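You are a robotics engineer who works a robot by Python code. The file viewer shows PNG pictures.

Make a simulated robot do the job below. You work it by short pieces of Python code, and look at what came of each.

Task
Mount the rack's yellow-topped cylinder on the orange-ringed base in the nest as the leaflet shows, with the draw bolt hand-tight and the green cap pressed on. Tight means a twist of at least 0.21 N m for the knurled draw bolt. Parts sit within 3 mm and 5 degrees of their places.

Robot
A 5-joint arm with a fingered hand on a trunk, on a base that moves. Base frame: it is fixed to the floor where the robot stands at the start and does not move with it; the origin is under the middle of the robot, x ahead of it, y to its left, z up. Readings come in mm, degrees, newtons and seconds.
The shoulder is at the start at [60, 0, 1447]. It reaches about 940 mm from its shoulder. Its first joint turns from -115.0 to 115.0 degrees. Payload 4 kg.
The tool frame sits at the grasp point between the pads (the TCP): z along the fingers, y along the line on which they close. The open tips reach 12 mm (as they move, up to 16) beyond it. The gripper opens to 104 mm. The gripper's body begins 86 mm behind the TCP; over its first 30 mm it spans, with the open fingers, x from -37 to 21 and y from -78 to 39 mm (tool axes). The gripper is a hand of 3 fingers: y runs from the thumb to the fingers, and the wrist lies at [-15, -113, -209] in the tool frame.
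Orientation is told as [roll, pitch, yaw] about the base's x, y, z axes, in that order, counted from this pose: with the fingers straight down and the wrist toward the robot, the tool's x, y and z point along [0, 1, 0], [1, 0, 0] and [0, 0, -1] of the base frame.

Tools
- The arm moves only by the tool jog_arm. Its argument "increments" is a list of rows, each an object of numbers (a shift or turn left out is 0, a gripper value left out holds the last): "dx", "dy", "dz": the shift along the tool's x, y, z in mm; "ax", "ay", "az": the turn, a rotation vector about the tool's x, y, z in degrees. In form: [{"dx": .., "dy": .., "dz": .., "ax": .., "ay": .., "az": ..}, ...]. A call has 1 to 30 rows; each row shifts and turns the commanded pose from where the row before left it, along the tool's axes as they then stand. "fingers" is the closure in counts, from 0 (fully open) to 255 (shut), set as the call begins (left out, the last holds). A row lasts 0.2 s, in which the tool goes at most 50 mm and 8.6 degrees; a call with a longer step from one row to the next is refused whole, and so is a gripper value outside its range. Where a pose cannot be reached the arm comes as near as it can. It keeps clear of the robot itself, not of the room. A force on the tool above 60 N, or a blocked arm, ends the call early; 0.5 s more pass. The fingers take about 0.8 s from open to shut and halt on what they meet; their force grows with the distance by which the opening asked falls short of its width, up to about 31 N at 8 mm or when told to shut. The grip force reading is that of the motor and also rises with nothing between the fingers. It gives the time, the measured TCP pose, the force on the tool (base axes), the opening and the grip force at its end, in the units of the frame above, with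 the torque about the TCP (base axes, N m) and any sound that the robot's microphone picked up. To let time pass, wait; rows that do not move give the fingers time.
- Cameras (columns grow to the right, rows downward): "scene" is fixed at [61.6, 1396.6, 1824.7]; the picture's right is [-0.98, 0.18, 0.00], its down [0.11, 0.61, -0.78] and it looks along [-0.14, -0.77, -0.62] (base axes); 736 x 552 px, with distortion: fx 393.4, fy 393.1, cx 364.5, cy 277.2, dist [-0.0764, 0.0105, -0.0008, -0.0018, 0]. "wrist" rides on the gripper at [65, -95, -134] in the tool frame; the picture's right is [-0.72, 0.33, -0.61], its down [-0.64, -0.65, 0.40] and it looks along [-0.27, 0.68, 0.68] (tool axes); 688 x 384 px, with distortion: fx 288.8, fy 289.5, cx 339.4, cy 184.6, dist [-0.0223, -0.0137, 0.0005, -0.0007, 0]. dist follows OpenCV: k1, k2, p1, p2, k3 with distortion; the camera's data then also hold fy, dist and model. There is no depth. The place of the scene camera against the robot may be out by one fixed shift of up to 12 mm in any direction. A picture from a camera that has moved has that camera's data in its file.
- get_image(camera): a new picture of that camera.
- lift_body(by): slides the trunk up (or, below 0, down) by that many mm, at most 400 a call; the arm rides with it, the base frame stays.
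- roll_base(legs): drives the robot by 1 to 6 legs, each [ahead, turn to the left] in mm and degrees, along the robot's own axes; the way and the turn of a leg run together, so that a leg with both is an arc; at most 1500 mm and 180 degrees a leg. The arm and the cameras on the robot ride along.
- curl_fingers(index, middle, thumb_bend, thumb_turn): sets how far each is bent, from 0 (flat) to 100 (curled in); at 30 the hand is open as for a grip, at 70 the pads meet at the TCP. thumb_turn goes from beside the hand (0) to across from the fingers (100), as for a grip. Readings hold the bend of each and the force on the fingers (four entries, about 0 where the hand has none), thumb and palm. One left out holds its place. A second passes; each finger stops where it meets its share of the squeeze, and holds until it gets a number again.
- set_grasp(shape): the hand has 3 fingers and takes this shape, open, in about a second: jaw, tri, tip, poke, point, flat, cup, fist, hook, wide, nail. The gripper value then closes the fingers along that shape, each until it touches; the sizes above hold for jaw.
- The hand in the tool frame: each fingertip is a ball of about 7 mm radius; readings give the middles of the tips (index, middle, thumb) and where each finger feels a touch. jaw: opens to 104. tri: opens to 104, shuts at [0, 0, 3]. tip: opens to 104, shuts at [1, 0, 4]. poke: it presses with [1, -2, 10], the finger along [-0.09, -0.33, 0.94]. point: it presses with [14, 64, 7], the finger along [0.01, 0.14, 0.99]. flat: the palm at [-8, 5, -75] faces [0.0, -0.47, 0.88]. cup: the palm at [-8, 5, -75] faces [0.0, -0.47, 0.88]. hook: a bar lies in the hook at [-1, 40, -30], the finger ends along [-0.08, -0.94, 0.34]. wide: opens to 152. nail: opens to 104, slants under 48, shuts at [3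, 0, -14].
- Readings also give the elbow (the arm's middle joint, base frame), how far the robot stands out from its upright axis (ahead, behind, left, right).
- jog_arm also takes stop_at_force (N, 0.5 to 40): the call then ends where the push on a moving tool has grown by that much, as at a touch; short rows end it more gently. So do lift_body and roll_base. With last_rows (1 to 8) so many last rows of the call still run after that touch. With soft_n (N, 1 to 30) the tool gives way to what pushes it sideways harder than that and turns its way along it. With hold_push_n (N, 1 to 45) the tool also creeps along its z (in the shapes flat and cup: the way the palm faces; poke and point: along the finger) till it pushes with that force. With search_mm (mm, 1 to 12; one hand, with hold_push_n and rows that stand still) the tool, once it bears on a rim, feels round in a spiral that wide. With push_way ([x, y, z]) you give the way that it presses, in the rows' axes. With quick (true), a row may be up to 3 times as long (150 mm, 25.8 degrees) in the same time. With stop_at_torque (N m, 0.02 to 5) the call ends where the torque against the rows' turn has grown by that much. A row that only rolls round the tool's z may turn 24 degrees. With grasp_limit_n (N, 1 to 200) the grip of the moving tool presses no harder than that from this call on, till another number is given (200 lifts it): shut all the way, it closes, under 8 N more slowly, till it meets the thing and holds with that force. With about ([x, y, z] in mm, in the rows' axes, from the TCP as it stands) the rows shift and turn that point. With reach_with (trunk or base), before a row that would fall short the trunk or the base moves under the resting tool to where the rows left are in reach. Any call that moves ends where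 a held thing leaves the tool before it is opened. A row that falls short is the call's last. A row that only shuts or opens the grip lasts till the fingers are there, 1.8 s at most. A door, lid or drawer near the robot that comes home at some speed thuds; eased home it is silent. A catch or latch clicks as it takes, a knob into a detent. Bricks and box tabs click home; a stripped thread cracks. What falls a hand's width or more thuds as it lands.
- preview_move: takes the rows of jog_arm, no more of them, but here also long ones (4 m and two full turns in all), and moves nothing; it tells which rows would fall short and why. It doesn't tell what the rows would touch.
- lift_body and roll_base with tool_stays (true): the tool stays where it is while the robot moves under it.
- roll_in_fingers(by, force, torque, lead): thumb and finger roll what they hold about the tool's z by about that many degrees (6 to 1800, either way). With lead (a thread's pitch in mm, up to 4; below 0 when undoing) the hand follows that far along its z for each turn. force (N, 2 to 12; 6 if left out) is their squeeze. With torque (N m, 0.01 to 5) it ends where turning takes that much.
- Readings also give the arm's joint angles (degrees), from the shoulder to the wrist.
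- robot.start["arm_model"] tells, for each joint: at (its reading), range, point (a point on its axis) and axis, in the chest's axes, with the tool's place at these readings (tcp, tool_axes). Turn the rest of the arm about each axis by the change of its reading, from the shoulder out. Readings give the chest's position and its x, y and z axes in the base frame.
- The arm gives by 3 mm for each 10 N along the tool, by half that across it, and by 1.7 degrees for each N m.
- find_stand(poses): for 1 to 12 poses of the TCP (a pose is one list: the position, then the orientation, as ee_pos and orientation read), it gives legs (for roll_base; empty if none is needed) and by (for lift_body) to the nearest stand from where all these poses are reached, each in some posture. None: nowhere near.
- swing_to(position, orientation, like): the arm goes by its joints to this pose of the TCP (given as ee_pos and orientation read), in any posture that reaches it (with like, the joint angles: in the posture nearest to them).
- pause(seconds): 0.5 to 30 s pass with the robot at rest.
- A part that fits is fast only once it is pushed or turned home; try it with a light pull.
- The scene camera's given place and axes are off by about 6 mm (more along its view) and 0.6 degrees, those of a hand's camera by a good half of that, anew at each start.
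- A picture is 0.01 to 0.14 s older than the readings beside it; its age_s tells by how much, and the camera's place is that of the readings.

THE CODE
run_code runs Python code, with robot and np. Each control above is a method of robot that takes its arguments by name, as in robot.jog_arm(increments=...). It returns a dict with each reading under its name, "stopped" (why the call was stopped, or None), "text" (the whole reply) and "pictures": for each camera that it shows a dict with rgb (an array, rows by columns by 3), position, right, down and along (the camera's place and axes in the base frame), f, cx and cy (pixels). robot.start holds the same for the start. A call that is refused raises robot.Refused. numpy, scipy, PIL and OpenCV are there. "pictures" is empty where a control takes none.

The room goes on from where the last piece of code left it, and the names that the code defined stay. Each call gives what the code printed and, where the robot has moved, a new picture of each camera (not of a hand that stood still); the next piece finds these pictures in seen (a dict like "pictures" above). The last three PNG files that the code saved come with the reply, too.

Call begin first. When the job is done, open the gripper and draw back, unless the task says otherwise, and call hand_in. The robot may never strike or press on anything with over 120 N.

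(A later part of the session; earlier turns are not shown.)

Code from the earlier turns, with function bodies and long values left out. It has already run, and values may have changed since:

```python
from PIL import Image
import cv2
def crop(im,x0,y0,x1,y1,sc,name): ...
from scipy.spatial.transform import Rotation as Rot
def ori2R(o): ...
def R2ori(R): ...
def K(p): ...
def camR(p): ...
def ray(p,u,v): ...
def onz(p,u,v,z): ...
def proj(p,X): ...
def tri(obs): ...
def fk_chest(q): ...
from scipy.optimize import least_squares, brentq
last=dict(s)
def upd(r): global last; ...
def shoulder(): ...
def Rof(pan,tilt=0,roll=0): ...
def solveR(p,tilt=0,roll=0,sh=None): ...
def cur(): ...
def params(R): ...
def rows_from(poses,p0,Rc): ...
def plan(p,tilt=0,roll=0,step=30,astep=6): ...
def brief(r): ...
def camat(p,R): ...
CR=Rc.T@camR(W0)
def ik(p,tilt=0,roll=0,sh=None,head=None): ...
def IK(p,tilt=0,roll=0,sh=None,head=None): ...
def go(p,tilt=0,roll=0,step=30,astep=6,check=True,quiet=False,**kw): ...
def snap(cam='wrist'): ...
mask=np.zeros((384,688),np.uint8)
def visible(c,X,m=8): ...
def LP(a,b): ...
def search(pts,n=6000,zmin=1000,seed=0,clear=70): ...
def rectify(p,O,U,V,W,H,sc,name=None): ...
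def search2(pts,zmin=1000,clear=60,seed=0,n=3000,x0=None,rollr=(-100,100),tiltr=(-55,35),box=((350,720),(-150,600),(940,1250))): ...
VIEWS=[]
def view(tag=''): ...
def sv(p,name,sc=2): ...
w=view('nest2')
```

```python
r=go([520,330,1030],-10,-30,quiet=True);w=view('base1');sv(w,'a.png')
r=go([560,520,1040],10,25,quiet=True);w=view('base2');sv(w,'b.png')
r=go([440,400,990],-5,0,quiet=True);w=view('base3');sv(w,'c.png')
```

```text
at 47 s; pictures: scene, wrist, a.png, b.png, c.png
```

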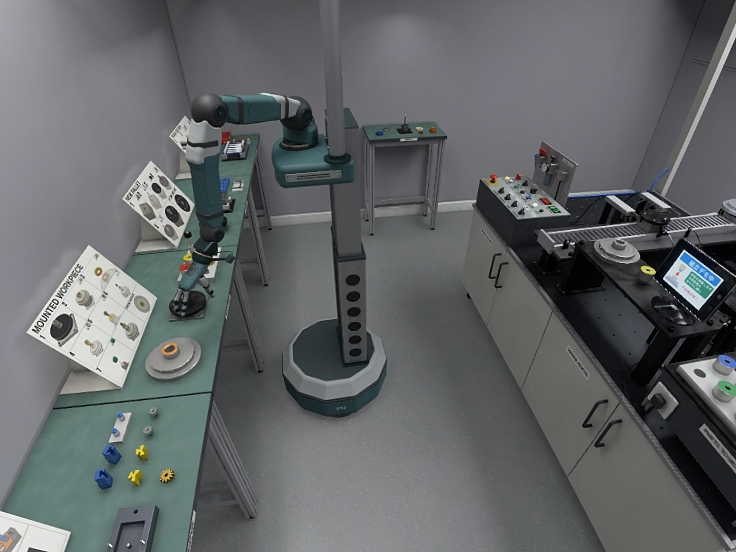

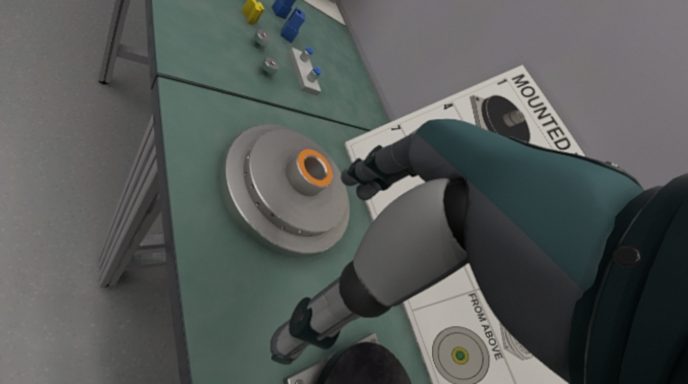

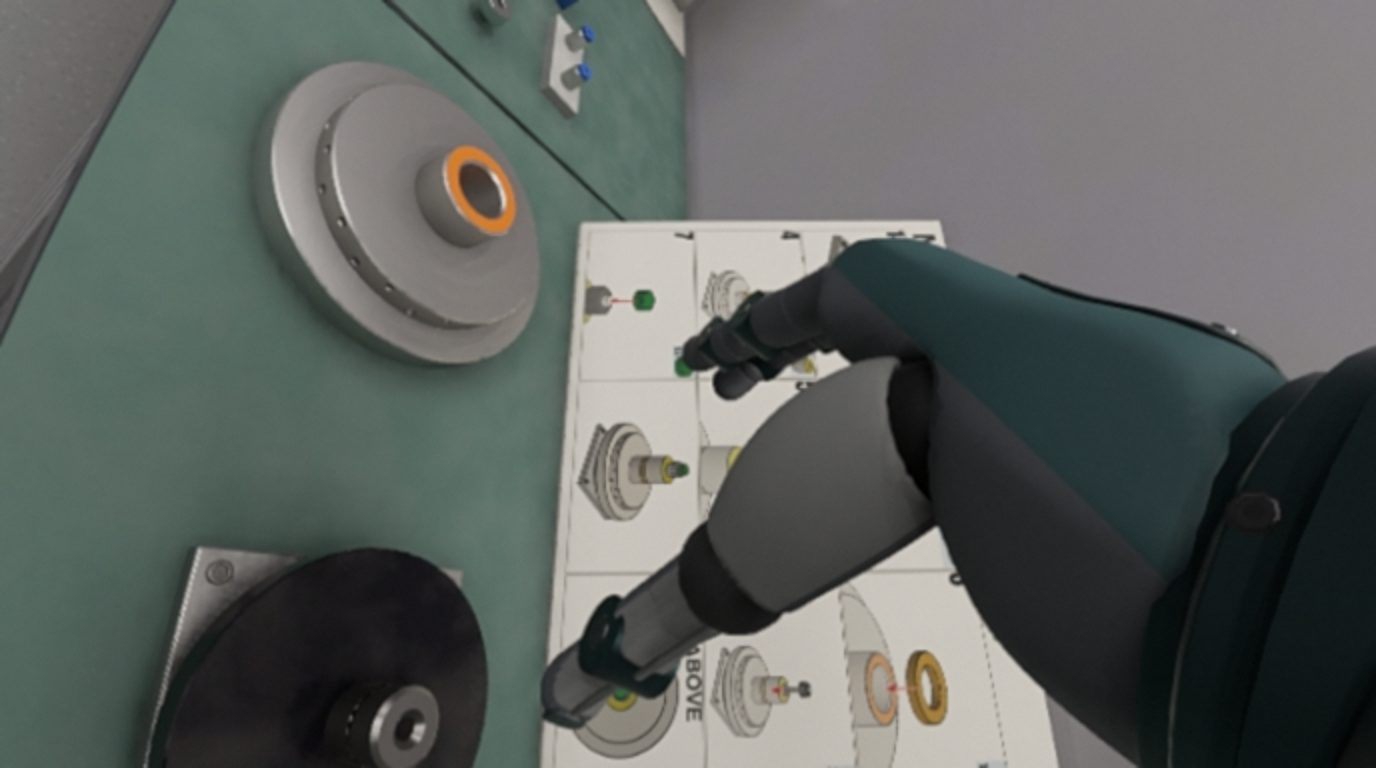

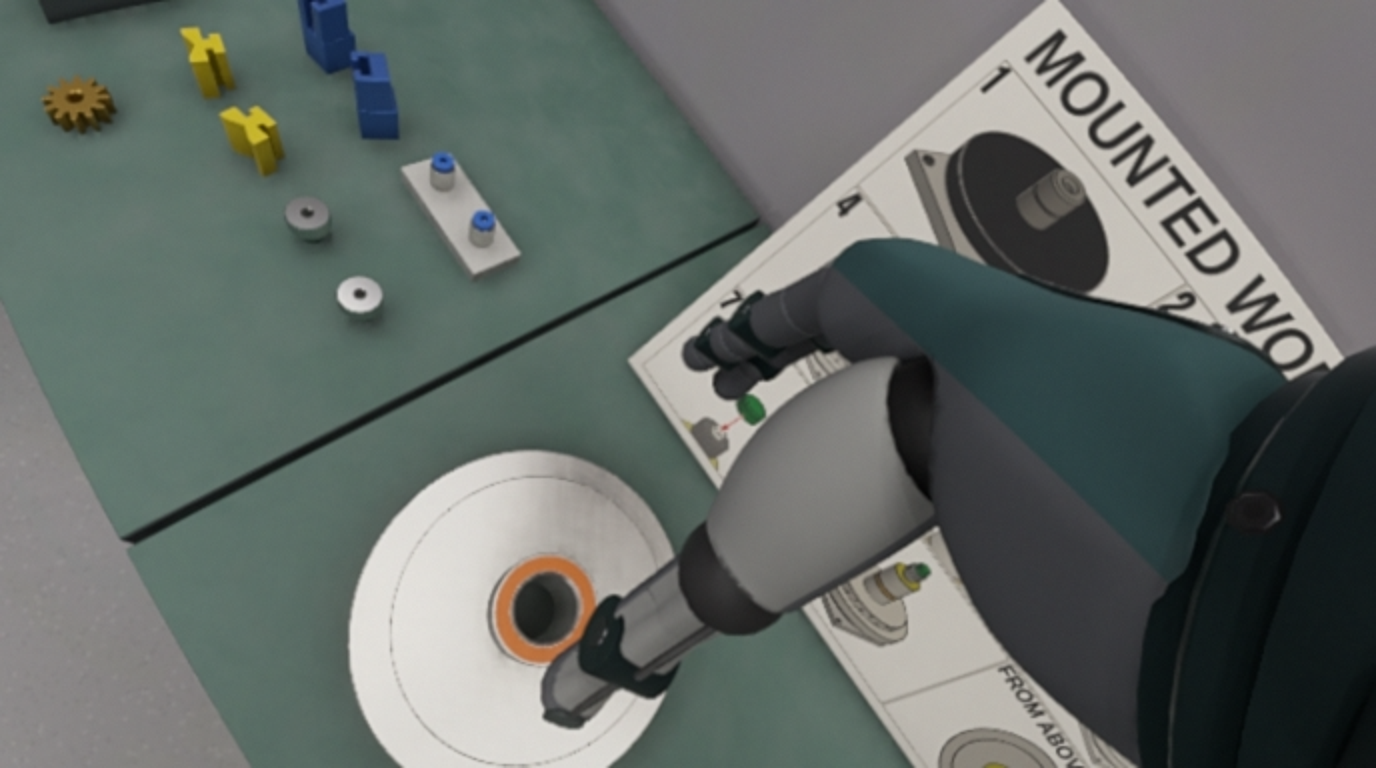

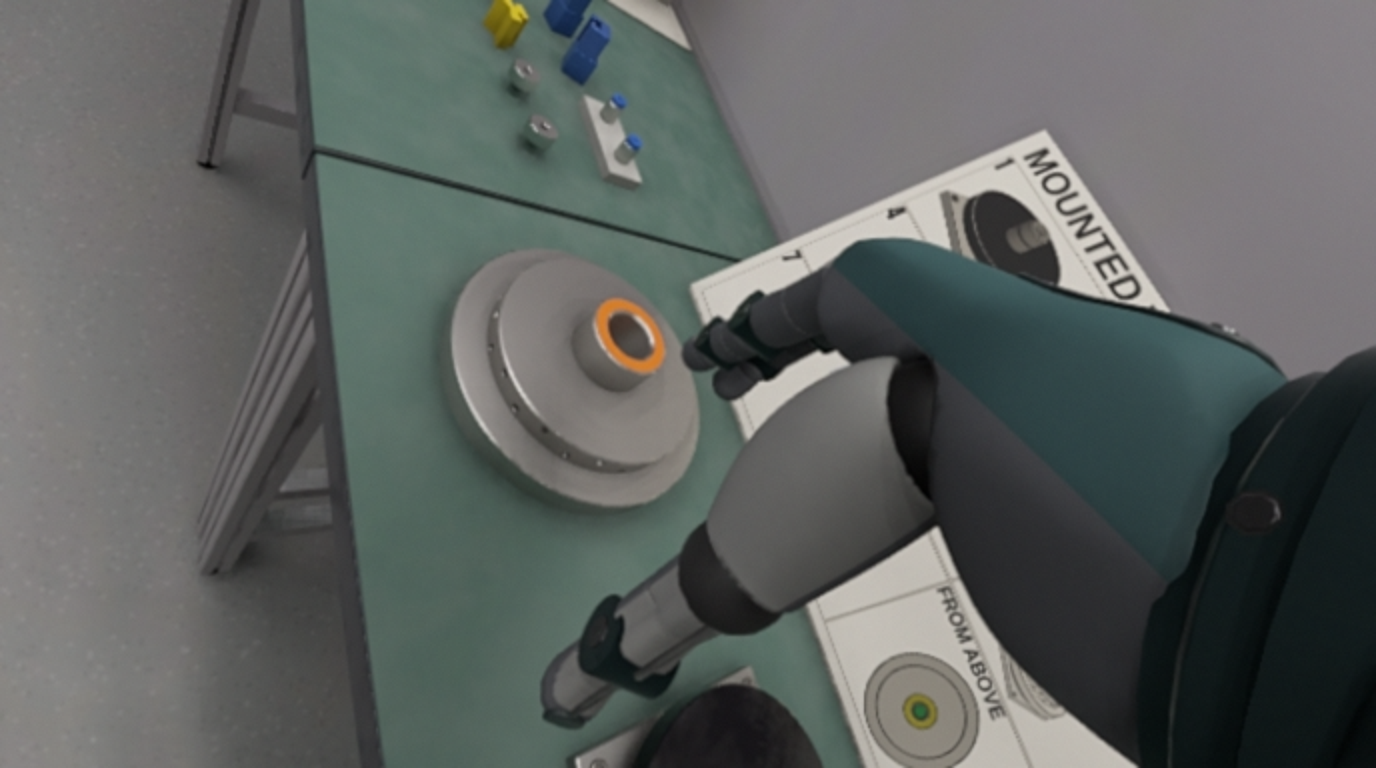

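```python
for v in VIEWS:
    T=fk_chest(v['q']);print(v['tag'],np.round(v['R'].T@(v['position']-v['ee']),1),np.round(np.degrees(Rot.from_matrix(CR.T@v['R'].T@camR(v)).as_rotvec()),2),np.round(T[:3,3]+np.array(last['chest position'])-v['ee'],1))
OBS={
'base0':dict(orange=(359,385),LBL=(517,276),LTL=(901,62),sFL=(540,738),b1=(413,60),b2=(429,111),g1=(279,41),g2=(297,113)),
'nest0':dict(post=(313,452),sNL=(95,454),sNR=(248,660),sFR=(452,509),pNL=(62,451),pNR=(241,690),pFR=(471,514),pFL=(337,335),LBR=(578,463),LTR=(992,173),red=(634,735),gc=(560,329)),
'rack0':dict(red=(126,429),yel=(312,515),stud=(558,545),cap=(378,732),rFL=(98,342),LBR=(58,178),MTL=(969,145),MBL=(635,503)),
'rack1':dict(red=(170,303),yel=(334,374),stud=(535,391),cap=(408,552),bush=(70,466),ring=(237,525),rFL=(139,234),rNR=(446,670),LBR=(86,89),MBL=(637,377)),
'rack2':dict(red=(130,48),yel=(241,191),stud=(393,296),cap=(221,396),ring=(76,280),rFR=(439,349),rNR=(193,529),MTL=(1026,143),MBL=(566,366)),
'rack3':dict(red=(405,554),yel=(549,555),bush=(392,688),rFL=(342,476),rNL=(309,758),rNR=(708,723),LBR=(221,345),sFR=(137,500),sNR=(109,714),gc=(24,266)),
'rack4':dict(post=(286,569),sFR=(439,481),sNR=(413,683),red=(687,499),cap=(896,612),rFL=(608,451),rNL=(603,717),rNR=(960,690),LBR=(498,354),gc=(366,283),pFR=(456,467),pNR=(429,700),pNL=(167,705),pFL=(225,460),ring=(787,642)),
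'nest1':dict(orange=(203,240),LBL=(349,59),LTR=(1302,242),sFL=(565,485),sNL=(413,638),pFL=(565,466),pNL=(388,641),gc=(760,418)),
'nest2':dict(post=(402,220),sNL=(192,109),sNR=(207,366),red=(521,649),bush=(325,719),LBR=(545,410),gc=(594,289),rFL=(508,545),rNL=(189,651),pNL=(166,86),pNR=(181,389),pFR=(451,385)),
'base1':dict(orange=(481,190),post=(409,727),sNL=(219,572),LBL=(581,223),LTL=(939,221),b1=(586,35),b2=(584,72)),
'base2':dict(orange=(545,609),LBL=(629,360),b1=(442,162),b2=(483,220),g1=(308,212),g2=(360,294)),
'base3':dict(orange=(630,335),LBL=(691,286),LTL=(1045,130),gc=(920,711),b1=(618,101),b2=(633,144))}
VD={v['tag']:v for v in VIEWS}
names=sorted({n for o in OBS.values() for n in o if sum(n in q for q in OBS.values())>1})
P0={}
for n in names:
    X,e=tri([(VD[t],o[n][0]/2-.25,o[n][1]/2-.25) for t,o in OBS.items() if n in o]);P0[n]=X;print(n,np.round(X,1),e)
```

```text
base0 [  64.7  -95.1 -134.3] [ 0.05 -0.09  0.03] [0.3 0.5 1. ]
nest0 [  61.3  -95.2 -134.5] [ 0.06 -0.23  0.11] [-0.9 -0.4  0.2]
rack0 [  65.9  -95.9 -134.5] [ 0.21 -0.03  0.04] [-0.9  1.9 -0.8]
rack1 [  64.   -93.7 -134.1] [-0.03 -0.34 -0.18] [-0.4  1.1 -0.4]
rack2 [  64.1  -94.9 -134. ] [ 0.05 -0.19  0.23] [-1.3  0.7 -0. ]
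rack3 [  62.8  -94.5 -136.3] [0.12 0.   0.16] [-1.5 -0.1 -0.7]
rack4 [  64.   -93.3 -135.1] [ 0.05 -0.19  0.06] [-0.3  0.4 -0.2]
nest1 [  65.5  -94.3 -134.2] [ 0.01 -0.1   0.22] [-0.7  1.4  0.4]
nest2 [  64.4  -95.2 -134.6] [ 0.1  -0.11  0.07] [-0.6  0.8  0.3]
base1 [  63.8  -93.7 -133.9] [ 0.09 -0.12  0.06] [ 0.   1.  -0.9]
base2 [  63.4  -93.2 -135.1] [ 0.12 -0.13  0.  ] [0.1 0.9 0.1]
base3 [  64.4  -94.7 -134.8] [-0.14 -0.31  0.04] [-0.4  0.5  0. ]
LBL [676.7 591.7 852.2] [0.89, 1.74, 1.29, 1.04, 0.48]
LBR [662.6 171.9 855.8] [0.83, 0.78, 1.92, 0.11, 1.2, 0.88]
LTL [ 830.7  591.7 1111.7] [0.61, 0.5, 0.76]
LTR [ 819.6  167.5 1110.9] [0.36, 0.36]
MBL [ 659.2 -181.   850.2] [2.43, 0.5, 2.43]
MTL [ 809.5 -183.2 1111.9] [1.54, 1.54]
b1 [641.  764.6 874.8] [0.8, 2.28, 0.57, 1.45]
b2 [639.4 714.8 876.1] [1.47, 1.86, 0.07, 0.63]
bush [487.6  65.3 883.5] [1.64, 0.47, 1.69]
cap [496.2 -74.7 877.8] [0.33, 0.51, 1.37, 1.62]
g1 [554.1 764.4 868.1] [0.62, 0.62]
g2 [552.6 702.9 869.5] [0.42, 0.42]
gc [688.5 248.3 892.6] [1.25, 1.12, 0.65, 1.81, 1.27, 1.66]
orange [534.  502.7 905.7] [0.9, 1.02, 2.05, 0.68, 0.88]
pFL [590.  313.  856.3] [1.5, 1.3, 0.74]
pFR [586.6 189.8 861. ] [0.79, 0.66, 0.13]
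pNL [468.3 314.4 857.1] [1.22, 1.26, 1.16, 0.99]
pNR [466.  191.7 860.5] [0.52, 0.37, 0.15]
post [527.8 251.7 915.1] [1.13, 1.34, 0.94, 3.25]
rFL [594.7 100.9 874.8] [0.2, 1.65, 0.86, 1.55, 1.33]
rNL [454.  103.2 875.2] [1.22, 0.71, 0.52]
rNR [ 448.8 -115.7  871.6] [0.68, 1.16, 0.88, 2.35]
red [559.3  62.2 909.3] [0.98, 0.88, 1.56, 1.83, 0.47, 1.5, 1.76]
ring [484.9  -1.2 877.2] [0.45, 0.34, 0.13]
sFL [581.4 306.2 862. ] [0.09, 0.09]
sFR [578.7 198.  861.7] [0.42, 0.65, 0.66]
sNL [477.5 306.4 860. ] [1.54, 1.76, 0.48, 2.17]
sNR [474.  199.6 862.5] [0.34, 0.89, 0.44, 0.21]
stud [561.6 -82.3 979.8] [0.79, 0.23, 0.98]
yel [557.3  -7.7 907.7] [1.03, 0.25, 0.81, 0.49]
at 47 s; pictures: none, as the robot has not moved
```

```python
def view(tag=''):
    upd(robot.pause(seconds=0.5))
    r=robot.get_image(camera='wrist');p=dict(r['pictures']['wrist'])
    p['tag']=tag;p['ee']=np.array(last['ee_pos']);p['R']=ori2R(last['orientation']);p['q']=last['joint angles'];p['base']=last['robot x, y, heading'];p['tips']=last['fingertips']
    VIEWS.append(p);VD[tag]=p;return p
print(last['ee_pos'],last['orientation'])
v=view('t');print(v['ee'],last['orientation'],np.round(v['R'].T@(v['position']-v['ee']),2),np.round((v['R'].T@camR(v)).T,4))
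v=view('t');print(v['ee'],last['orientation'],np.round(v['R'].T@(v['position']-v['ee']),2))
def corr(p,h,d=None):
    c=dict(p);M=camR(p);pos=np.array(p['position'])+M@h[:3];M=M@Rot.from_rotvec(np.radians(h[3:6])).as_matrix()
    if d is not None: pos=pos+d[:3];M=Rot.from_rotvec(np.radians(d[3:])).as_matrix()@M
    c['position']=pos;c['right'],c['down'],c['along']=M.T;return c
tags=list(OBS)
def BA(perview=True,sp=0.5,sa=0.1):
    def f(x):
        h=x[:6];P=x[6:6+3*len(names)].reshape(-1,3);D=x[6+3*len(names):].reshape(-1,6);res=[h[:3]/4,h[3:]/.4]
        for i,t in enumerate(tags):
            c=corr(VD[t],h,D[i] if perview else None);ns=[n for n in OBS[t] if n in names]
            uv=proj(c,P[[names.index(n) for n in ns]]);res.append(((uv-(np.array([OBS[t][n] for n in ns])/2-.25))/.5).ravel())
            if perview:res+= [D[i,:3]/sp,D[i,3:]/sa]
        return np.concatenate(res)
    x0=np.r_[np.zeros(6),np.array([P0[n] for n in names]).ravel(),np.zeros(6*len(tags) if perview else 0)]
    r=least_squares(f,x0,loss='soft_l1');C=np.linalg.inv(r.jac.T@r.jac)
    print('h',np.round(r.x[:6],2),'sd',np.round(np.sqrt(np.diag(C))[:6],2),'rms',np.sqrt(np.mean(r.fun**2)));return r.x
x=BA(False);x=BA(True);H=x[:6];P1=dict(zip(names,x[6:6+3*len(names)].reshape(-1,3)))
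for n in names:print(n,np.round(P1[n],1))
print(np.round(x[6+3*len(names):].reshape(-1,6),2))
```

```text
[442.0, 398.8, 989.8] [-0.4, -5.2, 45.2]
[442.1 399.3 989.7] [-0.4, -5.0, 45.1] [  63.95  -95.54 -134.69] [[-0.7198  0.3273 -0.6122]
 [-0.6406 -0.6529  0.4042]
 [-0.2674  0.6833  0.6795]]
[442.1 399.2 989.6] [-0.4, -5.0, 45.1] [  64.02  -95.46 -134.78]
h [-1.37  0.83 -2.96  0.17  0.42  0.46] sd [0.68 0.71 0.56 0.11 0.11 0.05] rms 1.1033029483877403
h [-0.67 -0.39 -2.49  0.01  0.29  0.37] sd [1.14 0.98 1.3  0.13 0.13 0.09] rms 0.5409589372130449
LBL [677.8 591.9 854. ]
LBR [664.8 172.5 855.4]
LTL [ 827.6  588.  1115.4]
LTR [ 815.2  166.8 1115.2]
MBL [ 656.6 -178.7  857.8]
MTL [ 802.  -181.1 1117. ]
b1 [640.9 763.2 879.5]
b2 [639.2 713.9 880.4]
bush [487.8  66.6 882.4]
cap [495.9 -73.1 882.3]
g1 [555.3 763.7 872.2]
g2 [553.5 702.9 872.8]
gc [689.2 247.7 894.1]
orange [534.  503.4 906.7]
pFL [590.  312.8 860.5]
pFR [587.8 190.8 859.4]
pNL [468.5 315.5 858.9]
pNR [466.  193.6 857.7]
post [528.1 253.2 913.5]
rFL [595.8 101.3 874.7]
rNL [453.3 104.5 873.4]
rNR [ 448.8 -113.7  874.7]
red [559.5  62.9 910. ]
ring [485.8   0.  881.1]
sFL [583.  304.9 857.6]
sFR [580.2 199.3 860.2]
sNL [476.6 307.6 860.6]
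sNR [474.2 201.7 860.1]
stud [560.5 -81.  984.2]
yel [557.6  -6.8 910.7]
[[ 0.41  0.01 -0.12 -0.05 -0.06  0.02]
 [ 0.05  0.2   0.43  0.05 -0.01  0.04]
 [ 0.13 -0.89 -0.13 -0.03  0.03 -0.09]
 [-0.03 -0.08  0.02  0.   -0.04 -0.02]
 [ 0.05  0.22  0.33  0.01 -0.03  0.15]
 [-0.11  0.25 -0.39  0.04  0.   -0.01]
 [-0.03  0.22  0.04  0.01  0.02 -0.04]
 [-0.05 -0.5   0.37 -0.1  -0.02  0.01]
 [ 0.02 -0.01 -0.28 -0.03  0.03 -0.01]
 [-1.16 -0.02 -0.14  0.06  0.08 -0.04]
 [-0.07  0.06  0.04  0.02  0.02  0.02]
 [ 0.19  0.03 -0.07 -0.   -0.01  0.01]]
at 48 s; pictures: scene, wrist
```

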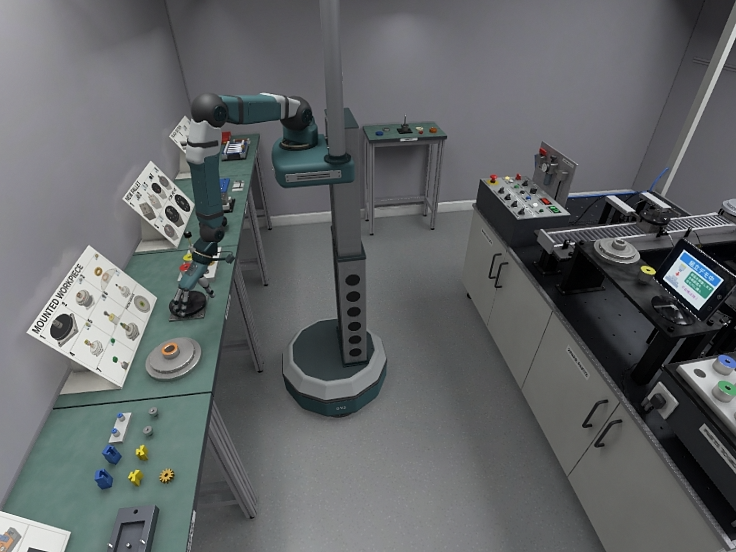

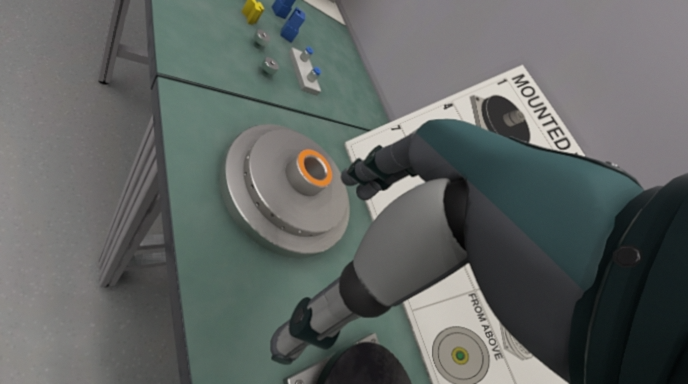

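```python
from scipy.ndimage import map_coordinates, gaussian_filter
DV=dict(zip(tags,x[6+3*len(names):].reshape(-1,6)))
def C(t): 
    v=VD[t] if isinstance(t,str) else t
    return corr(v,H,DV.get(v.get('tag')))
def circ(c,r,n=72,a0=0,a1=360,N=(0,0,1)):
    a=np.radians(np.linspace(a0,a1,n,endpoint=False));N=np.array(N,float);N/=np.linalg.norm(N)
    u=np.cross([0,1,0],N);u/=np.linalg.norm(u);v=np.cross(N,u)
    return np.array(c,float)+r*(np.cos(a)[:,None]*u+np.sin(a)[:,None]*v)
def overlay(c,circles,center,half=60,sc=6,name=None,pts=(),gain=1):
    uv=proj(c,center)[0];x0,y0=int(uv[0]-half),int(uv[1]-half)
    M=np.array([[sc,0,-(x0)*sc+(sc-1)/2],[0,sc,-(y0)*sc+(sc-1)/2]],float)
    im=cv2.warpAffine(c['rgb'],M,(2*half*sc,2*half*sc),flags=cv2.INTER_CUBIC)
    if gain!=1: im=(255*(im/255.)**(1/gain)).astype(np.uint8)
    cols=[(255,0,0),(0,255,255),(255,0,255),(0,0,255),(0,255,0),(255,255,0)]
    for i,cc in enumerate(circles):
        P=proj(c,circ(cc[0],cc[1],48,N=cc[2] if len(cc)>2 else (0,0,1)))@M[:,:2].T+M[:,2]
        for q in P: cv2.circle(im,(int(round(q[0])),int(round(q[1]))),1,cols[i%6],-1)
    for X in pts:
        q=(proj(c,X)@M[:,:2].T+M[:,2])[0];cv2.drawMarker(im,(int(round(q[0])),int(round(q[1]))),(255,0,0),cv2.MARKER_CROSS,10,1)
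    if name: Image.fromarray(im).save(name)
    return im
def tile(ims,name,cols=3):
    h=max(i.shape[0] for i in ims);w=max(i.shape[1] for i in ims);rows=(len(ims)+cols-1)//cols
    out=np.zeros((rows*h,cols*w,3),np.uint8)
    for k,i in enumerate(ims): out[k//cols*h:k//cols*h+i.shape[0],k%cols*w:k%cols*w+i.shape[1]]=i
    Image.fromarray(out).save(name)
def edges(c,cen,r,rng=2.5,n=72,N=(0,0,1),usemask=True,thr=6,sign=0):
    X=circ(cen,r,n,N=N);uv=proj(c,X);t=np.roll(uv,-1,0)-np.roll(uv,1,0);nr=np.c_[t[:,1],-t[:,0]];nr/=np.linalg.norm(nr,axis=1)[:,None]
    nr*=np.sign(((uv-uv.mean(0))*nr).sum(1))[:,None]
    ss=np.arange(-rng-1,rng+1.01,.25);P=uv[:,None]+ss[None,:,None]*nr[:,None]
    im=c['rgb'].astype(float);pr=np.stack([map_coordinates(im[...,k],[P[...,1],P[...,0]],order=3,mode='nearest') for k in range(3)],-1)
    df=pr[:,8:]-pr[:,:-8];g=np.linalg.norm(df,axis=-1)/2
    if sign: g=g*(np.sign(df.sum(-1))==sign)
    sm=ss[4:-4];k=g.argmax(1);ok=(k>0)&(k<len(sm)-1)&(g.max(1)>thr)
    ok&=(uv[:,0]>3)&(uv[:,0]<im.shape[1]-4)&(uv[:,1]>3)&(uv[:,1]<im.shape[0]-4)
    if usemask:
        for i in np.where(ok)[0]: ok[i]=mask[int(uv[i,1]),int(uv[i,0])]==0
    return np.where(ok)[0],(uv+sm[k][:,None]*nr)[ok],nr[ok]
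def fitcirc(cs,cen,r,fix=(),its=(4,2.5,1.5),n=72,usemask=True,sign=0,verbose=True):
    x=np.r_[cen,r].astype(float);free=[i for i in range(4) if i not in fix]
    for rng in its:
        E=[edges(c,x[:3],x[3],rng,n,usemask=usemask,sign=sign) for c in cs]
        def f(y):
            z=x.copy();z[free]=y;X=circ(z[:3],z[3],n)
            return np.concatenate([((proj(c,X[i])-e)*nr).sum(1) for c,(i,e,nr) in zip(cs,E) if len(i)])
        rr=least_squares(f,x[free],loss='cauchy',f_scale=.4);x[free]=rr.x
    if verbose: print(np.round(x,2),'n',[len(e[0]) for e in E],'mad',round(float(np.median(abs(rr.fun))),2))
    return x
bv=[C(t) for t in ('base0','nest1','base1','base2','base3')]
o=P1['orange']
fo=fitcirc(bv,o,23.5);fi=fitcirc(bv,o,16)
fd=fitcirc(bv,[o[0],o[1],866],85,its=(8,5,3,1.5));fu=fitcirc(bv,[o[0],o[1],882],66,its=(8,5,3,1.5))
tile([overlay(c,[(f[:3],f[3]) for f in (fo,fi,fd,fu)],o-[0,0,30],100,3) for c in bv],'a.png')
nv=[C(t) for t in ('nest0','rack4','nest2','base1')]
o=P1['post'];fp=fitcirc(nv,o,15);fn=fitcirc(nv,[o[0],o[1],882],68,its=(8,5,3,1.5))
tile([overlay(c,[(f[:3],f[3]) for f in (fp,fn)],o-[0,0,30],100,3,gain=1.6) for c in nv],'b.png',2)
```

```text
[533.76 502.87 907.54  24.09] n [64, 65, 66, 49, 69] mad 0.43
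[534.69 503.53 905.69  15.14] n [71, 72, 69, 71, 72] mad 0.27
[534.94 503.8  867.18  86.28] n [72, 72, 65, 45, 54] mad 0.25
[534.82 503.69 882.31  67.24] n [72, 72, 61, 42, 56] mad 0.44
[527.79 252.97 912.94  14.28] n [41, 22, 72, 53] mad 0.26
[528.15 253.32 883.16  65.7 ] n [64, 71, 67, 37] mad 0.24
at 48 s; pictures: a.png, b.png
```

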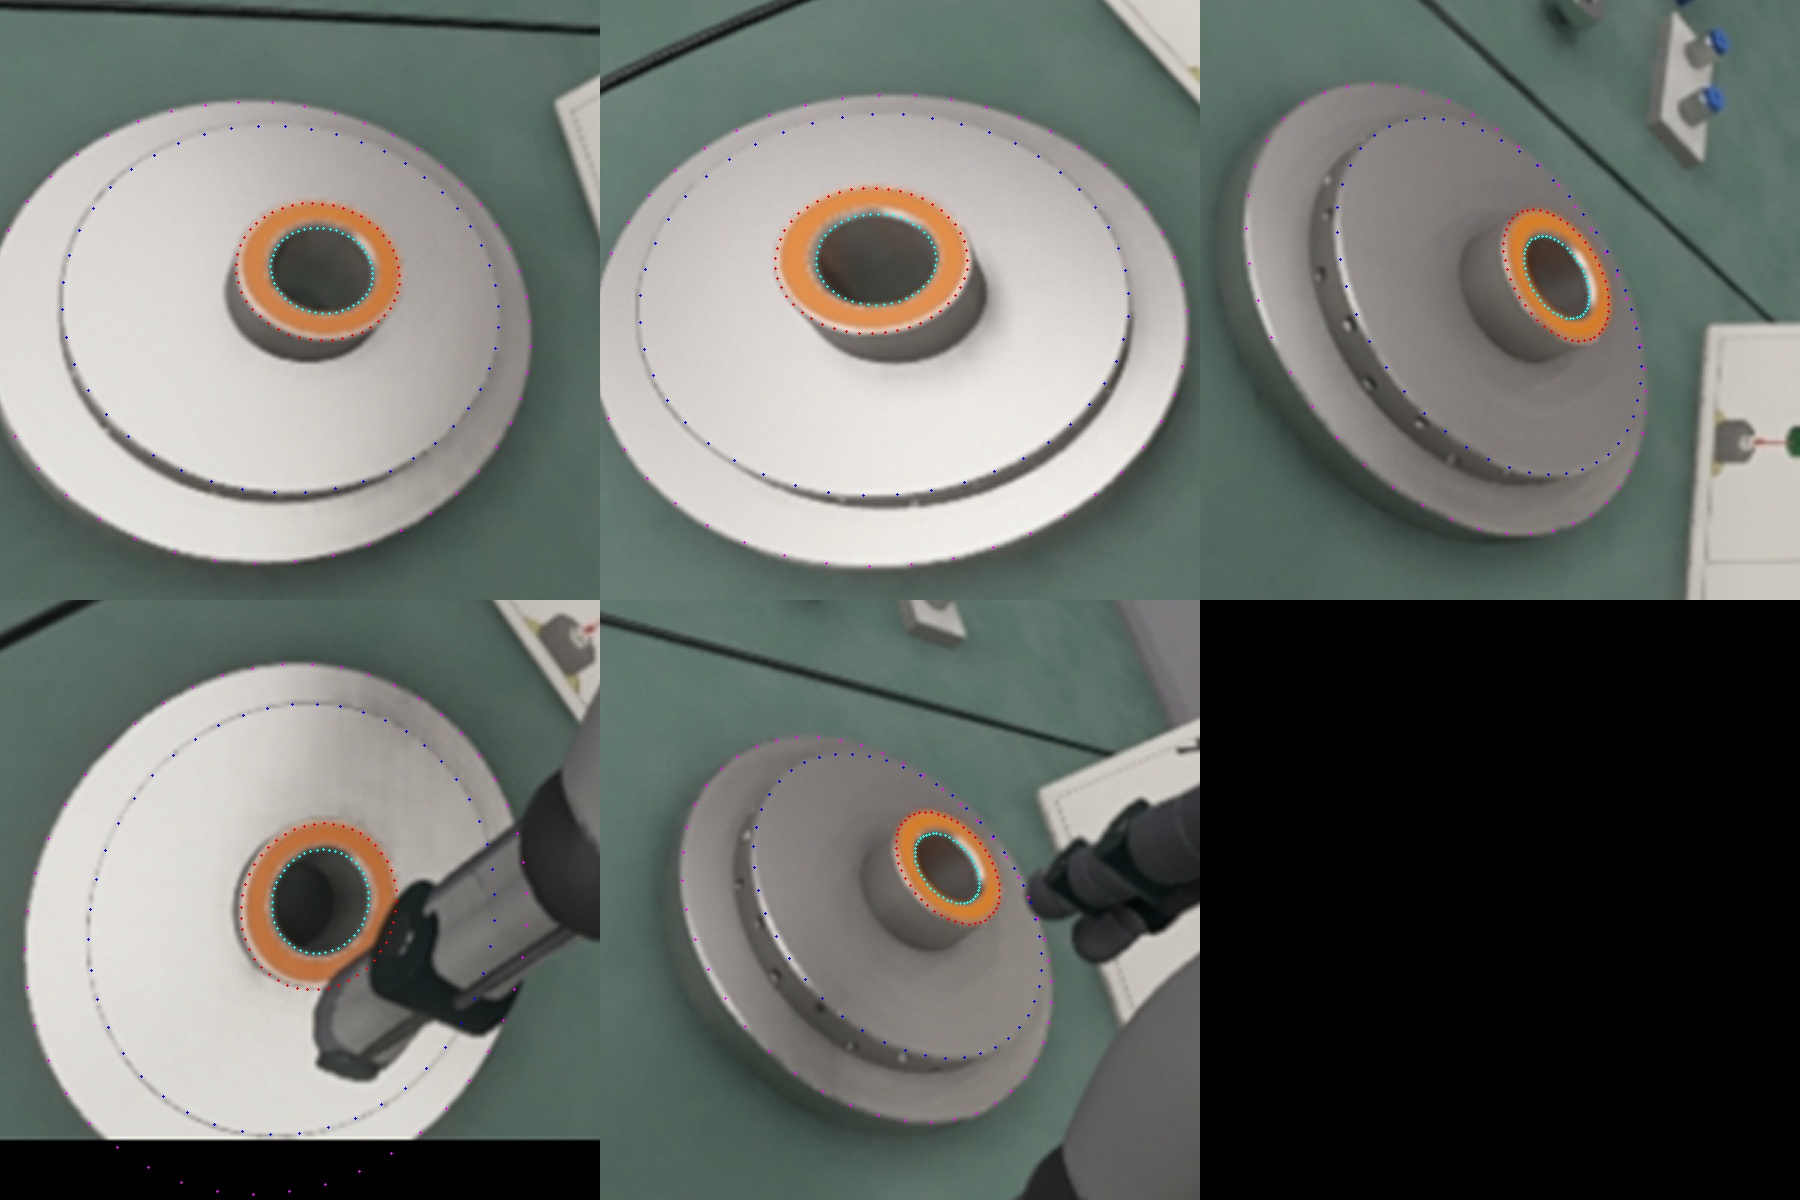

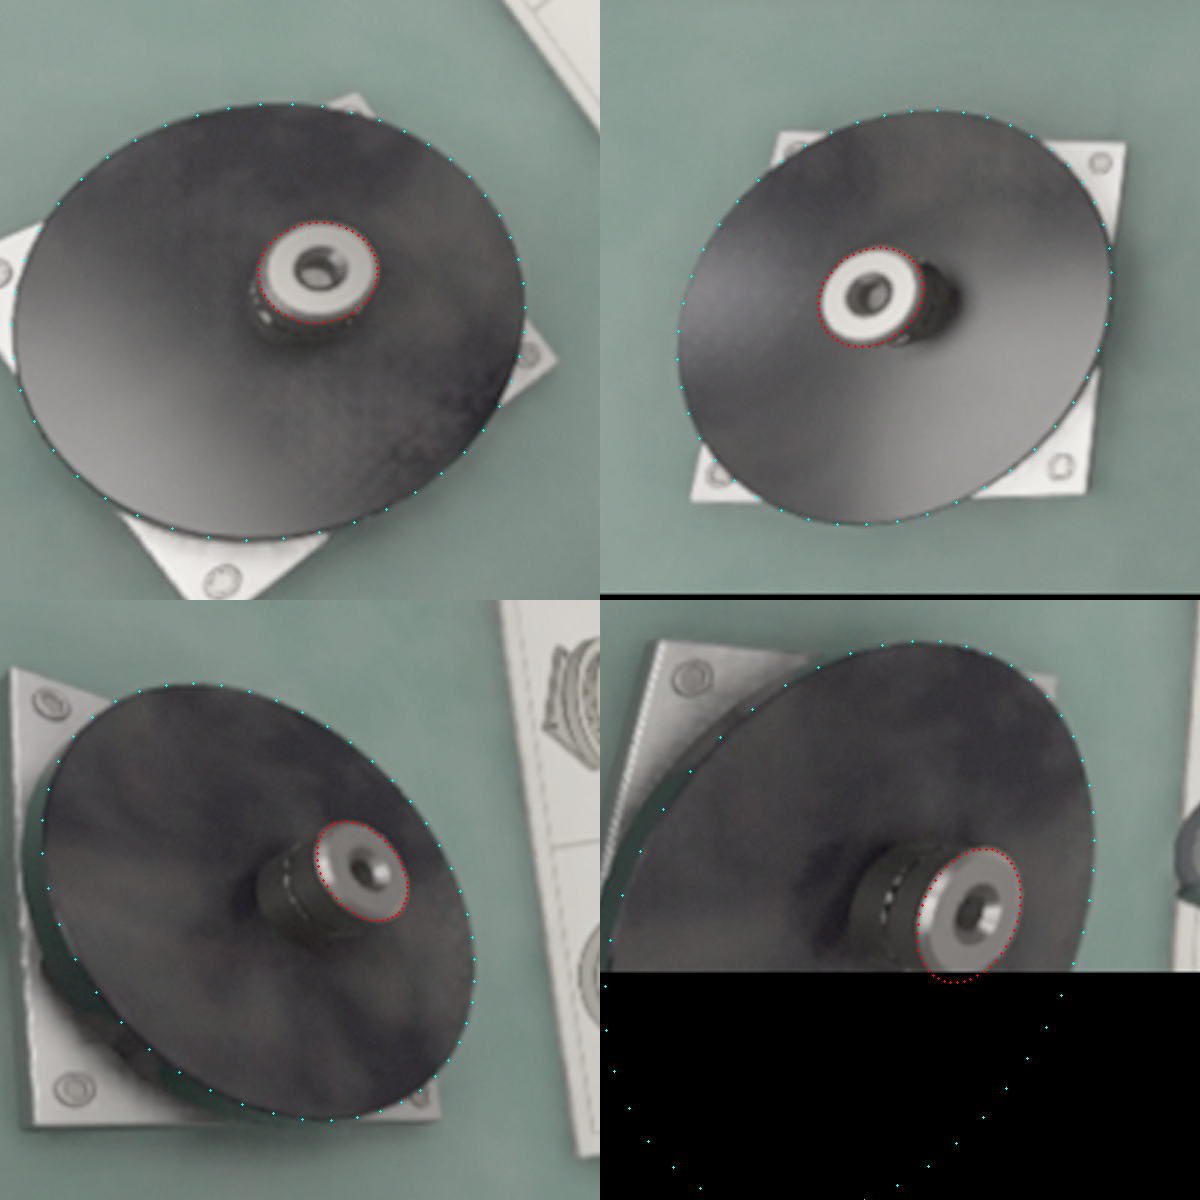

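```python
rv=[C(t) for t in ('rack0','rack1','rack2','rack3')]
fy=fitcirc(rv,P1['yel'],23.5);fyh=fitcirc(rv,P1['yel'],7,its=(2.5,1.5));fr=fitcirc(rv,P1['red'],24)
fro=fitcirc(rv+[C('rack4')],P1['ring'],25);fri=fitcirc(rv+[C('rack4')],P1['ring'],15)
fb=fitcirc([C(t) for t in ('rack1','rack3','nest2')],P1['bush'],12);fbh=fitcirc([C(t) for t in ('rack1','rack3','nest2')],P1['bush'],5,its=(2,1.5))
fc=fitcirc([C(t) for t in ('rack0','rack1','rack2','rack4')],P1['cap'],10)
fs=fitcirc(rv[:3],P1['stud'],4.5,its=(2,1.5));fh=fitcirc(rv[:3],P1['stud']-[0,0,8],13)
tile([overlay(c,[(f[:3],f[3]) for f in (fs,fh)],P1['stud']-[0,0,40],50,5,gain=1.5) for c in rv[:3]]+[overlay(c,[(f[:3],f[3]) for f in (fc,)],P1['cap'],25,10,gain=1.3) for c in (rv[0],rv[1],C('rack4'))],'a.png')
tile([overlay(C(t),[(f[:3],f[3]) for f in (fb,fbh)],P1['bush'],25,10) for t in ('rack1','rack3','nest2')]+[overlay(c,[(f[:3],f[3]) for f in (fro,fri)],P1['ring'],50,5) for c in (rv[0],rv[2],C('rack4'))],'b.png')
```

```text
[557.97  -6.95 910.3   24.5 ] n [70, 70, 66, 72] mad 0.24
[557.78  -6.89 910.01   7.24] n [72, 72, 72, 72] mad 0.02
[559.44  62.85 909.99  24.6 ] n [71, 71, 55, 70] mad 0.23
[ 4.8627e+02 -3.3000e-01  8.8265e+02  2.4370e+01] n [56, 72, 65, 50, 34] mad 0.24
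[ 4.8627e+02 -2.8000e-01  8.8166e+02  1.5400e+01] n [72, 72, 72, 53, 32] mad 0.01
[487.66  66.27 882.73  11.52] n [72, 72, 68] mad 0.3
[487.8   66.37 882.64   5.34] n [72, 72, 61] mad 0.04
[496.02 -72.89 883.27  11.13] n [50, 72, 72, 60] mad 0.15
[560.42 -80.87 984.56   5.75] n [72, 72, 72] mad 0.23
[560.18 -80.9  978.07  14.56] n [64, 69, 70] mad 0.2
at 48 s; pictures: a.png, b.png
```

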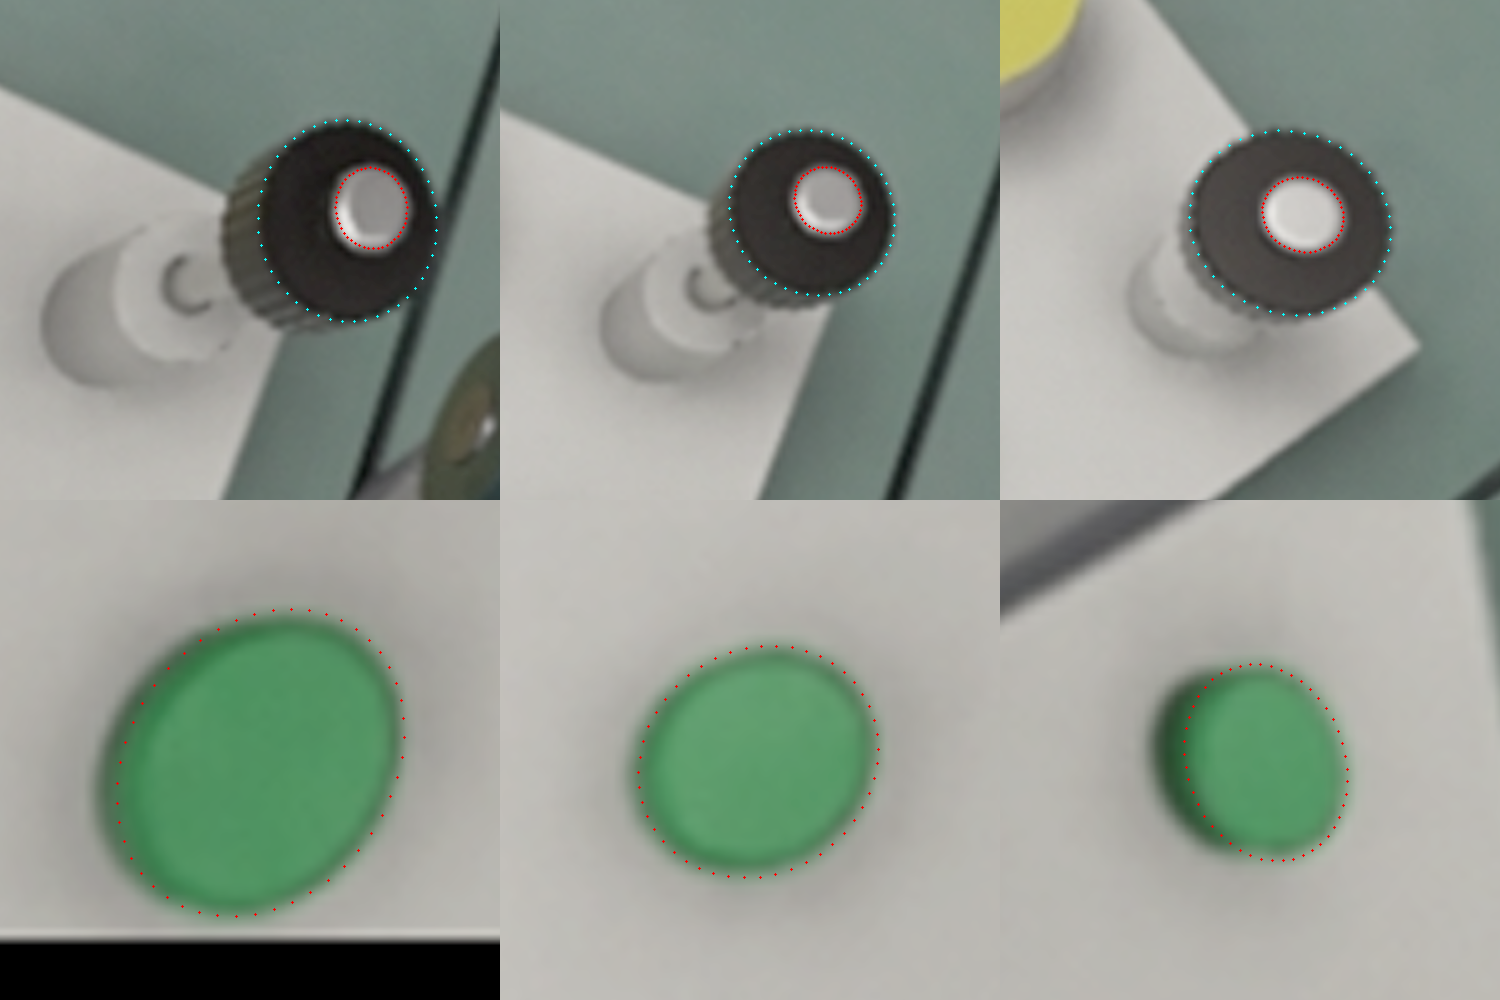

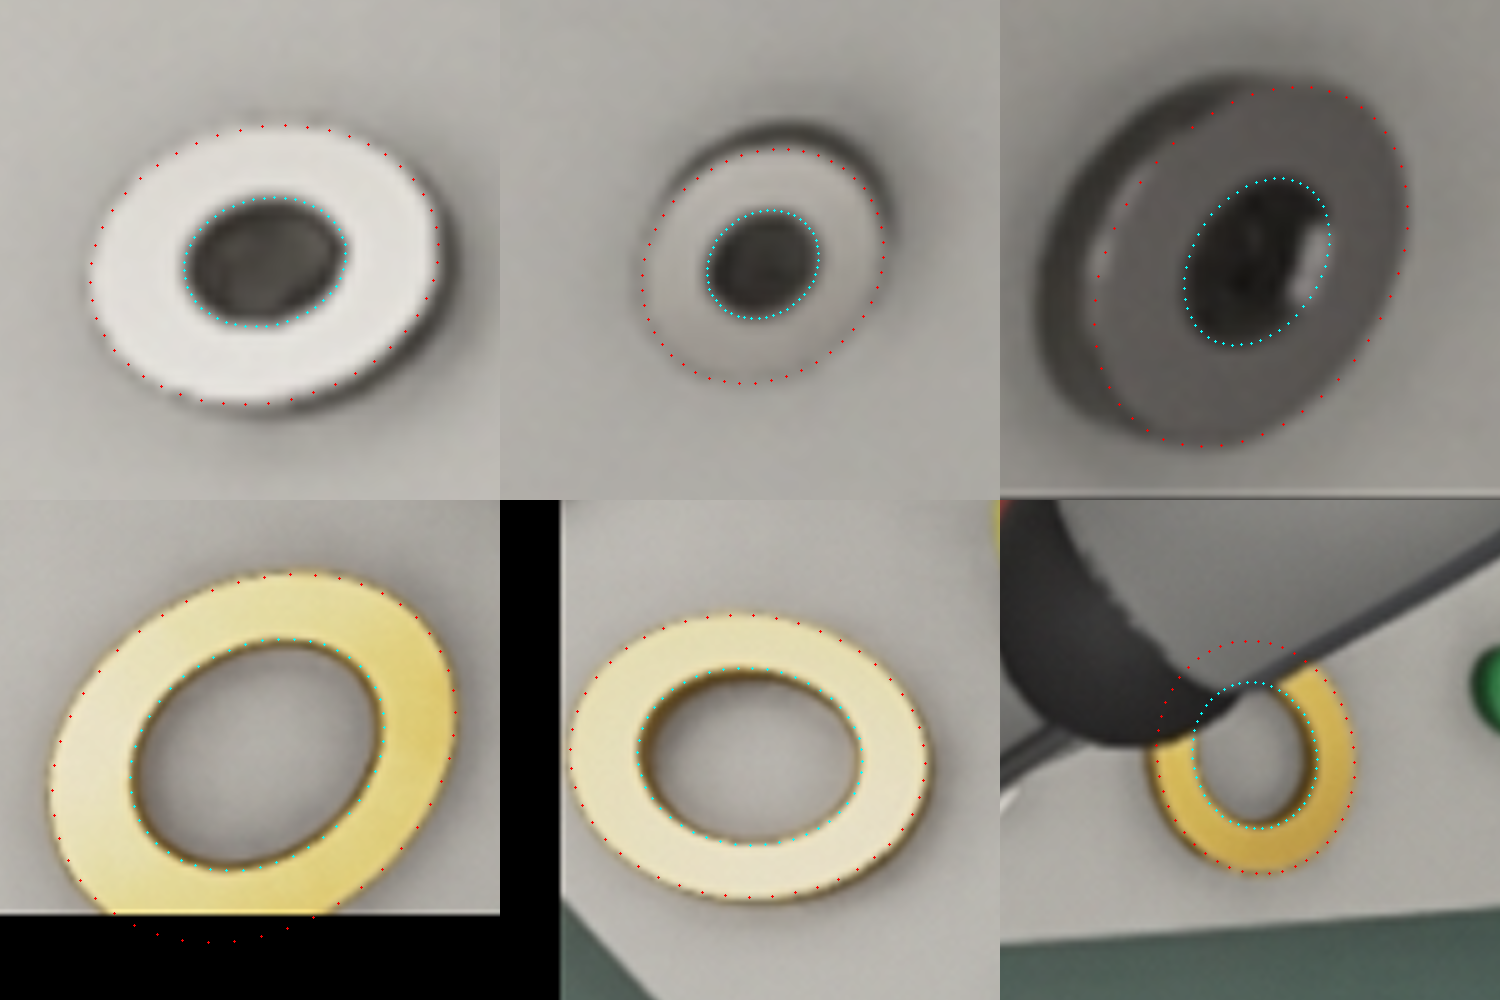

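```python
np.set_printoptions(suppress=True,linewidth=160)
FT={};ims=[]
for sh in ('jaw','tri','tip','nail'):
    upd(robot.set_grasp(shape=sh));FT[sh]=[]
    for f in (0,60,100,130,160,190,220,255):
        r=upd(robot.jog_arm(increments=[{},{},{}],fingers=f))
        print(sh,f,r['finger_gap'],r['grasp_force'],r['fingertips'],r['bend']);FT[sh].append((f,r['finger_gap'],r['fingertips']))
        if f in(130,190):
            v=view(f'{sh}{f}');c=C(v);ims.append(overlay(c,[],v['ee'],90,3,pts=[v['ee']+v['R']@np.array(t) for t in v['tips']],gain=1.5))
    upd(robot.jog_arm(increments=[{}],fingers=0))
tile(ims[:4],'a.png',2);tile(ims[4:],'b.png',2)
upd(robot.set_grasp(shape='jaw'));
```

```text
jaw 0 103.7 0.1 [[6.2, 57.3, 3.5], [-10.8, 59.2, 4.3], [0.0, -58.7, 2.1]] [30.0, 30.0, 30.0, 97.0]
jaw 60 79.4 0.0 [[6.3, 46.0, 4.3], [-11.0, 46.8, 4.5], [-0.7, -47.0, 3.1]] [40.0, 40.0, 39.0, 99.0]
jaw 100 63.0 0.0 [[6.5, 38.0, 4.1], [-10.9, 38.7, 3.8], [-0.1, -39.1, 3.5]] [46.0, 46.0, 46.0, 99.0]
jaw 130 50.4 0.0 [[5.4, 32.0, 3.8], [-11.1, 31.3, 4.2], [0.4, -33.5, 2.8]] [51.0, 51.0, 50.0, 100.0]
jaw 160 36.4 0.0 [[6.0, 26.1, 3.8], [-10.9, 26.0, 3.6], [0.4, -25.8, 3.0]] [55.0, 55.0, 56.0, 100.0]
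jaw 190 27.0 0.0 [[6.6, 20.8, 4.4], [-11.4, 19.7, 4.4], [-0.1, -21.0, 3.5]] [59.0, 60.0, 60.0, 100.0]
jaw 220 13.0 0.0 [[5.8, 13.8, 4.2], [-10.9, 13.4, 4.3], [-0.3, -14.4, 3.1]] [65.0, 64.0, 65.0, 100.0]
jaw 255 0.0 30.7 [[5.8, 2.2, 4.1], [-12.3, -0.5, 2.4], [-2.2, -1.7, 0.5]] [71.0, 72.0, 74.0, 100.0]
tri 0 96.4 0.0 [[7.1, 58.2, 2.6], [-8.7, 58.7, 4.2], [0.9, -60.2, 1.0]] [31.0, 30.0, 34.0, 97.0]
tri 60 78.1 0.1 [[7.9, 47.1, 3.6], [-8.9, 46.7, 4.4], [0.5, -48.3, 3.0]] [39.0, 39.0, 40.0, 98.0]
tri 100 61.9 0.1 [[8.9, 37.7, 4.4], [-9.0, 39.2, 4.3], [0.1, -38.6, 3.1]] [46.0, 46.0, 47.0, 99.0]
tri 130 51.9 0.0 [[9.0, 33.3, 4.1], [-9.1, 32.1, 4.7], [-0.6, -33.6, 3.4]] [50.0, 50.0, 50.0, 100.0]
tri 160 36.2 0.1 [[7.6, 26.0, 4.2], [-7.9, 25.7, 3.4], [0.1, -26.8, 3.4]] [55.0, 55.0, 57.0, 100.0]
tri 190 26.3 0.0 [[8.5, 19.3, 3.8], [-8.0, 20.6, 4.2], [-0.2, -21.8, 2.6]] [60.0, 59.0, 60.0, 100.0]
tri 220 13.5 0.1 [[8.3, 14.3, 4.4], [-9.0, 13.9, 4.2], [0.0, -14.0, 4.0]] [65.0, 65.0, 65.0, 100.0]
tri 255 0.0 30.8 [[8.0, 3.4, 3.5], [-8.1, 1.0, 2.6], [0.8, -0.2, 1.5]] [70.0, 72.0, 71.0, 100.0]
tip 0 103.9 0.2 [[-0.3, 58.0, 2.4], [-9.2, -4.2, -47.1], [-1.1, -60.2, 1.5]] [30.0, 93.0, 30.0, 97.0]
tip 60 78.1 0.0 [[0.9, 46.8, 3.7], [-9.2, -4.2, -47.1], [0.1, -48.1, 3.0]] [39.0, 93.0, 40.0, 98.0]
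tip 100 62.8 0.1 [[0.3, 39.2, 3.6], [-9.4, -2.4, -47.8], [-0.5, -38.8, 2.8]] [45.0, 93.0, 45.0, 100.0]
tip 130 50.4 0.1 [[-0.3, 32.8, 4.1], [-8.8, -4.1, -47.5], [-0.2, -32.8, 3.2]] [50.0, 93.0, 52.0, 100.0]
tip 160 37.8 0.0 [[0.1, 27.2, 3.4], [-8.8, -4.1, -47.5], [-0.2, -27.2, 2.4]] [54.0, 93.0, 56.0, 100.0]
tip 190 23.1 0.0 [[-0.2, 19.4, 4.6], [-8.8, -4.1, -47.5], [0.7, -19.8, 3.2]] [60.0, 93.0, 61.0, 100.0]
tip 220 14.8 0.0 [[1.2, 13.7, 3.9], [-8.8, -4.1, -47.5], [-0.1, -14.7, 3.4]] [64.0, 93.0, 65.0, 100.0]
tip 255 0.0 30.8 [[2.0, 3.5, 3.7], [-8.9, -3.5, -52.7], [-4.0, -1.9, 2.1]] [70.0, 97.0, 70.0, 100.0]
nail 0 98.6 0.1 [[0.5, 58.3, 2.1], [-8.9, -4.0, -47.2], [0.2, -59.3, 0.8]] [30.0, 93.0, 34.0, 97.0]
nail 60 79.5 0.1 [[-0.8, 46.8, 3.9], [-8.9, -4.0, -47.2], [-0.7, -48.8, 3.0]] [39.0, 93.0, 39.0, 99.0]
nail 100 63.2 0.1 [[0.1, 38.1, -1.0], [-8.9, -4.0, -47.2], [-0.7, -39.1, -4.8]] [48.0, 93.0, 38.0, 100.0]
nail 130 51.7 0.1 [[0.9, 29.5, -10.5], [-8.8, -3.8, -47.7], [0.0, -29.8, -12.0]] [60.0, 94.0, 38.0, 100.0]
nail 160 38.7 0.0 [[1.5, 27.7, -14.6], [-8.8, -3.9, -47.3], [1.3, -27.2, -15.2]] [65.0, 93.0, 44.0, 100.0]
nail 190 25.8 0.1 [[1.8, 21.2, -12.6], [-8.8, -3.9, -47.3], [1.9, -21.0, -15.2]] [71.0, 93.0, 50.0, 100.0]
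nail 220 14.2 0.0 [[3.0, 14.2, -14.7], [-8.8, -3.9, -47.3], [2.3, -15.0, -15.1]] [73.0, 93.0, 50.0, 100.0]
nail 255 0.0 30.6 [[4.2, 1.9, -13.7], [-9.0, -3.7, -54.6], [2.2, -6.8, -14.6]] [77.0, 98.0, 50.0, 100.0]
at 116 s; pictures: scene, wrist, a.png, b.png
```

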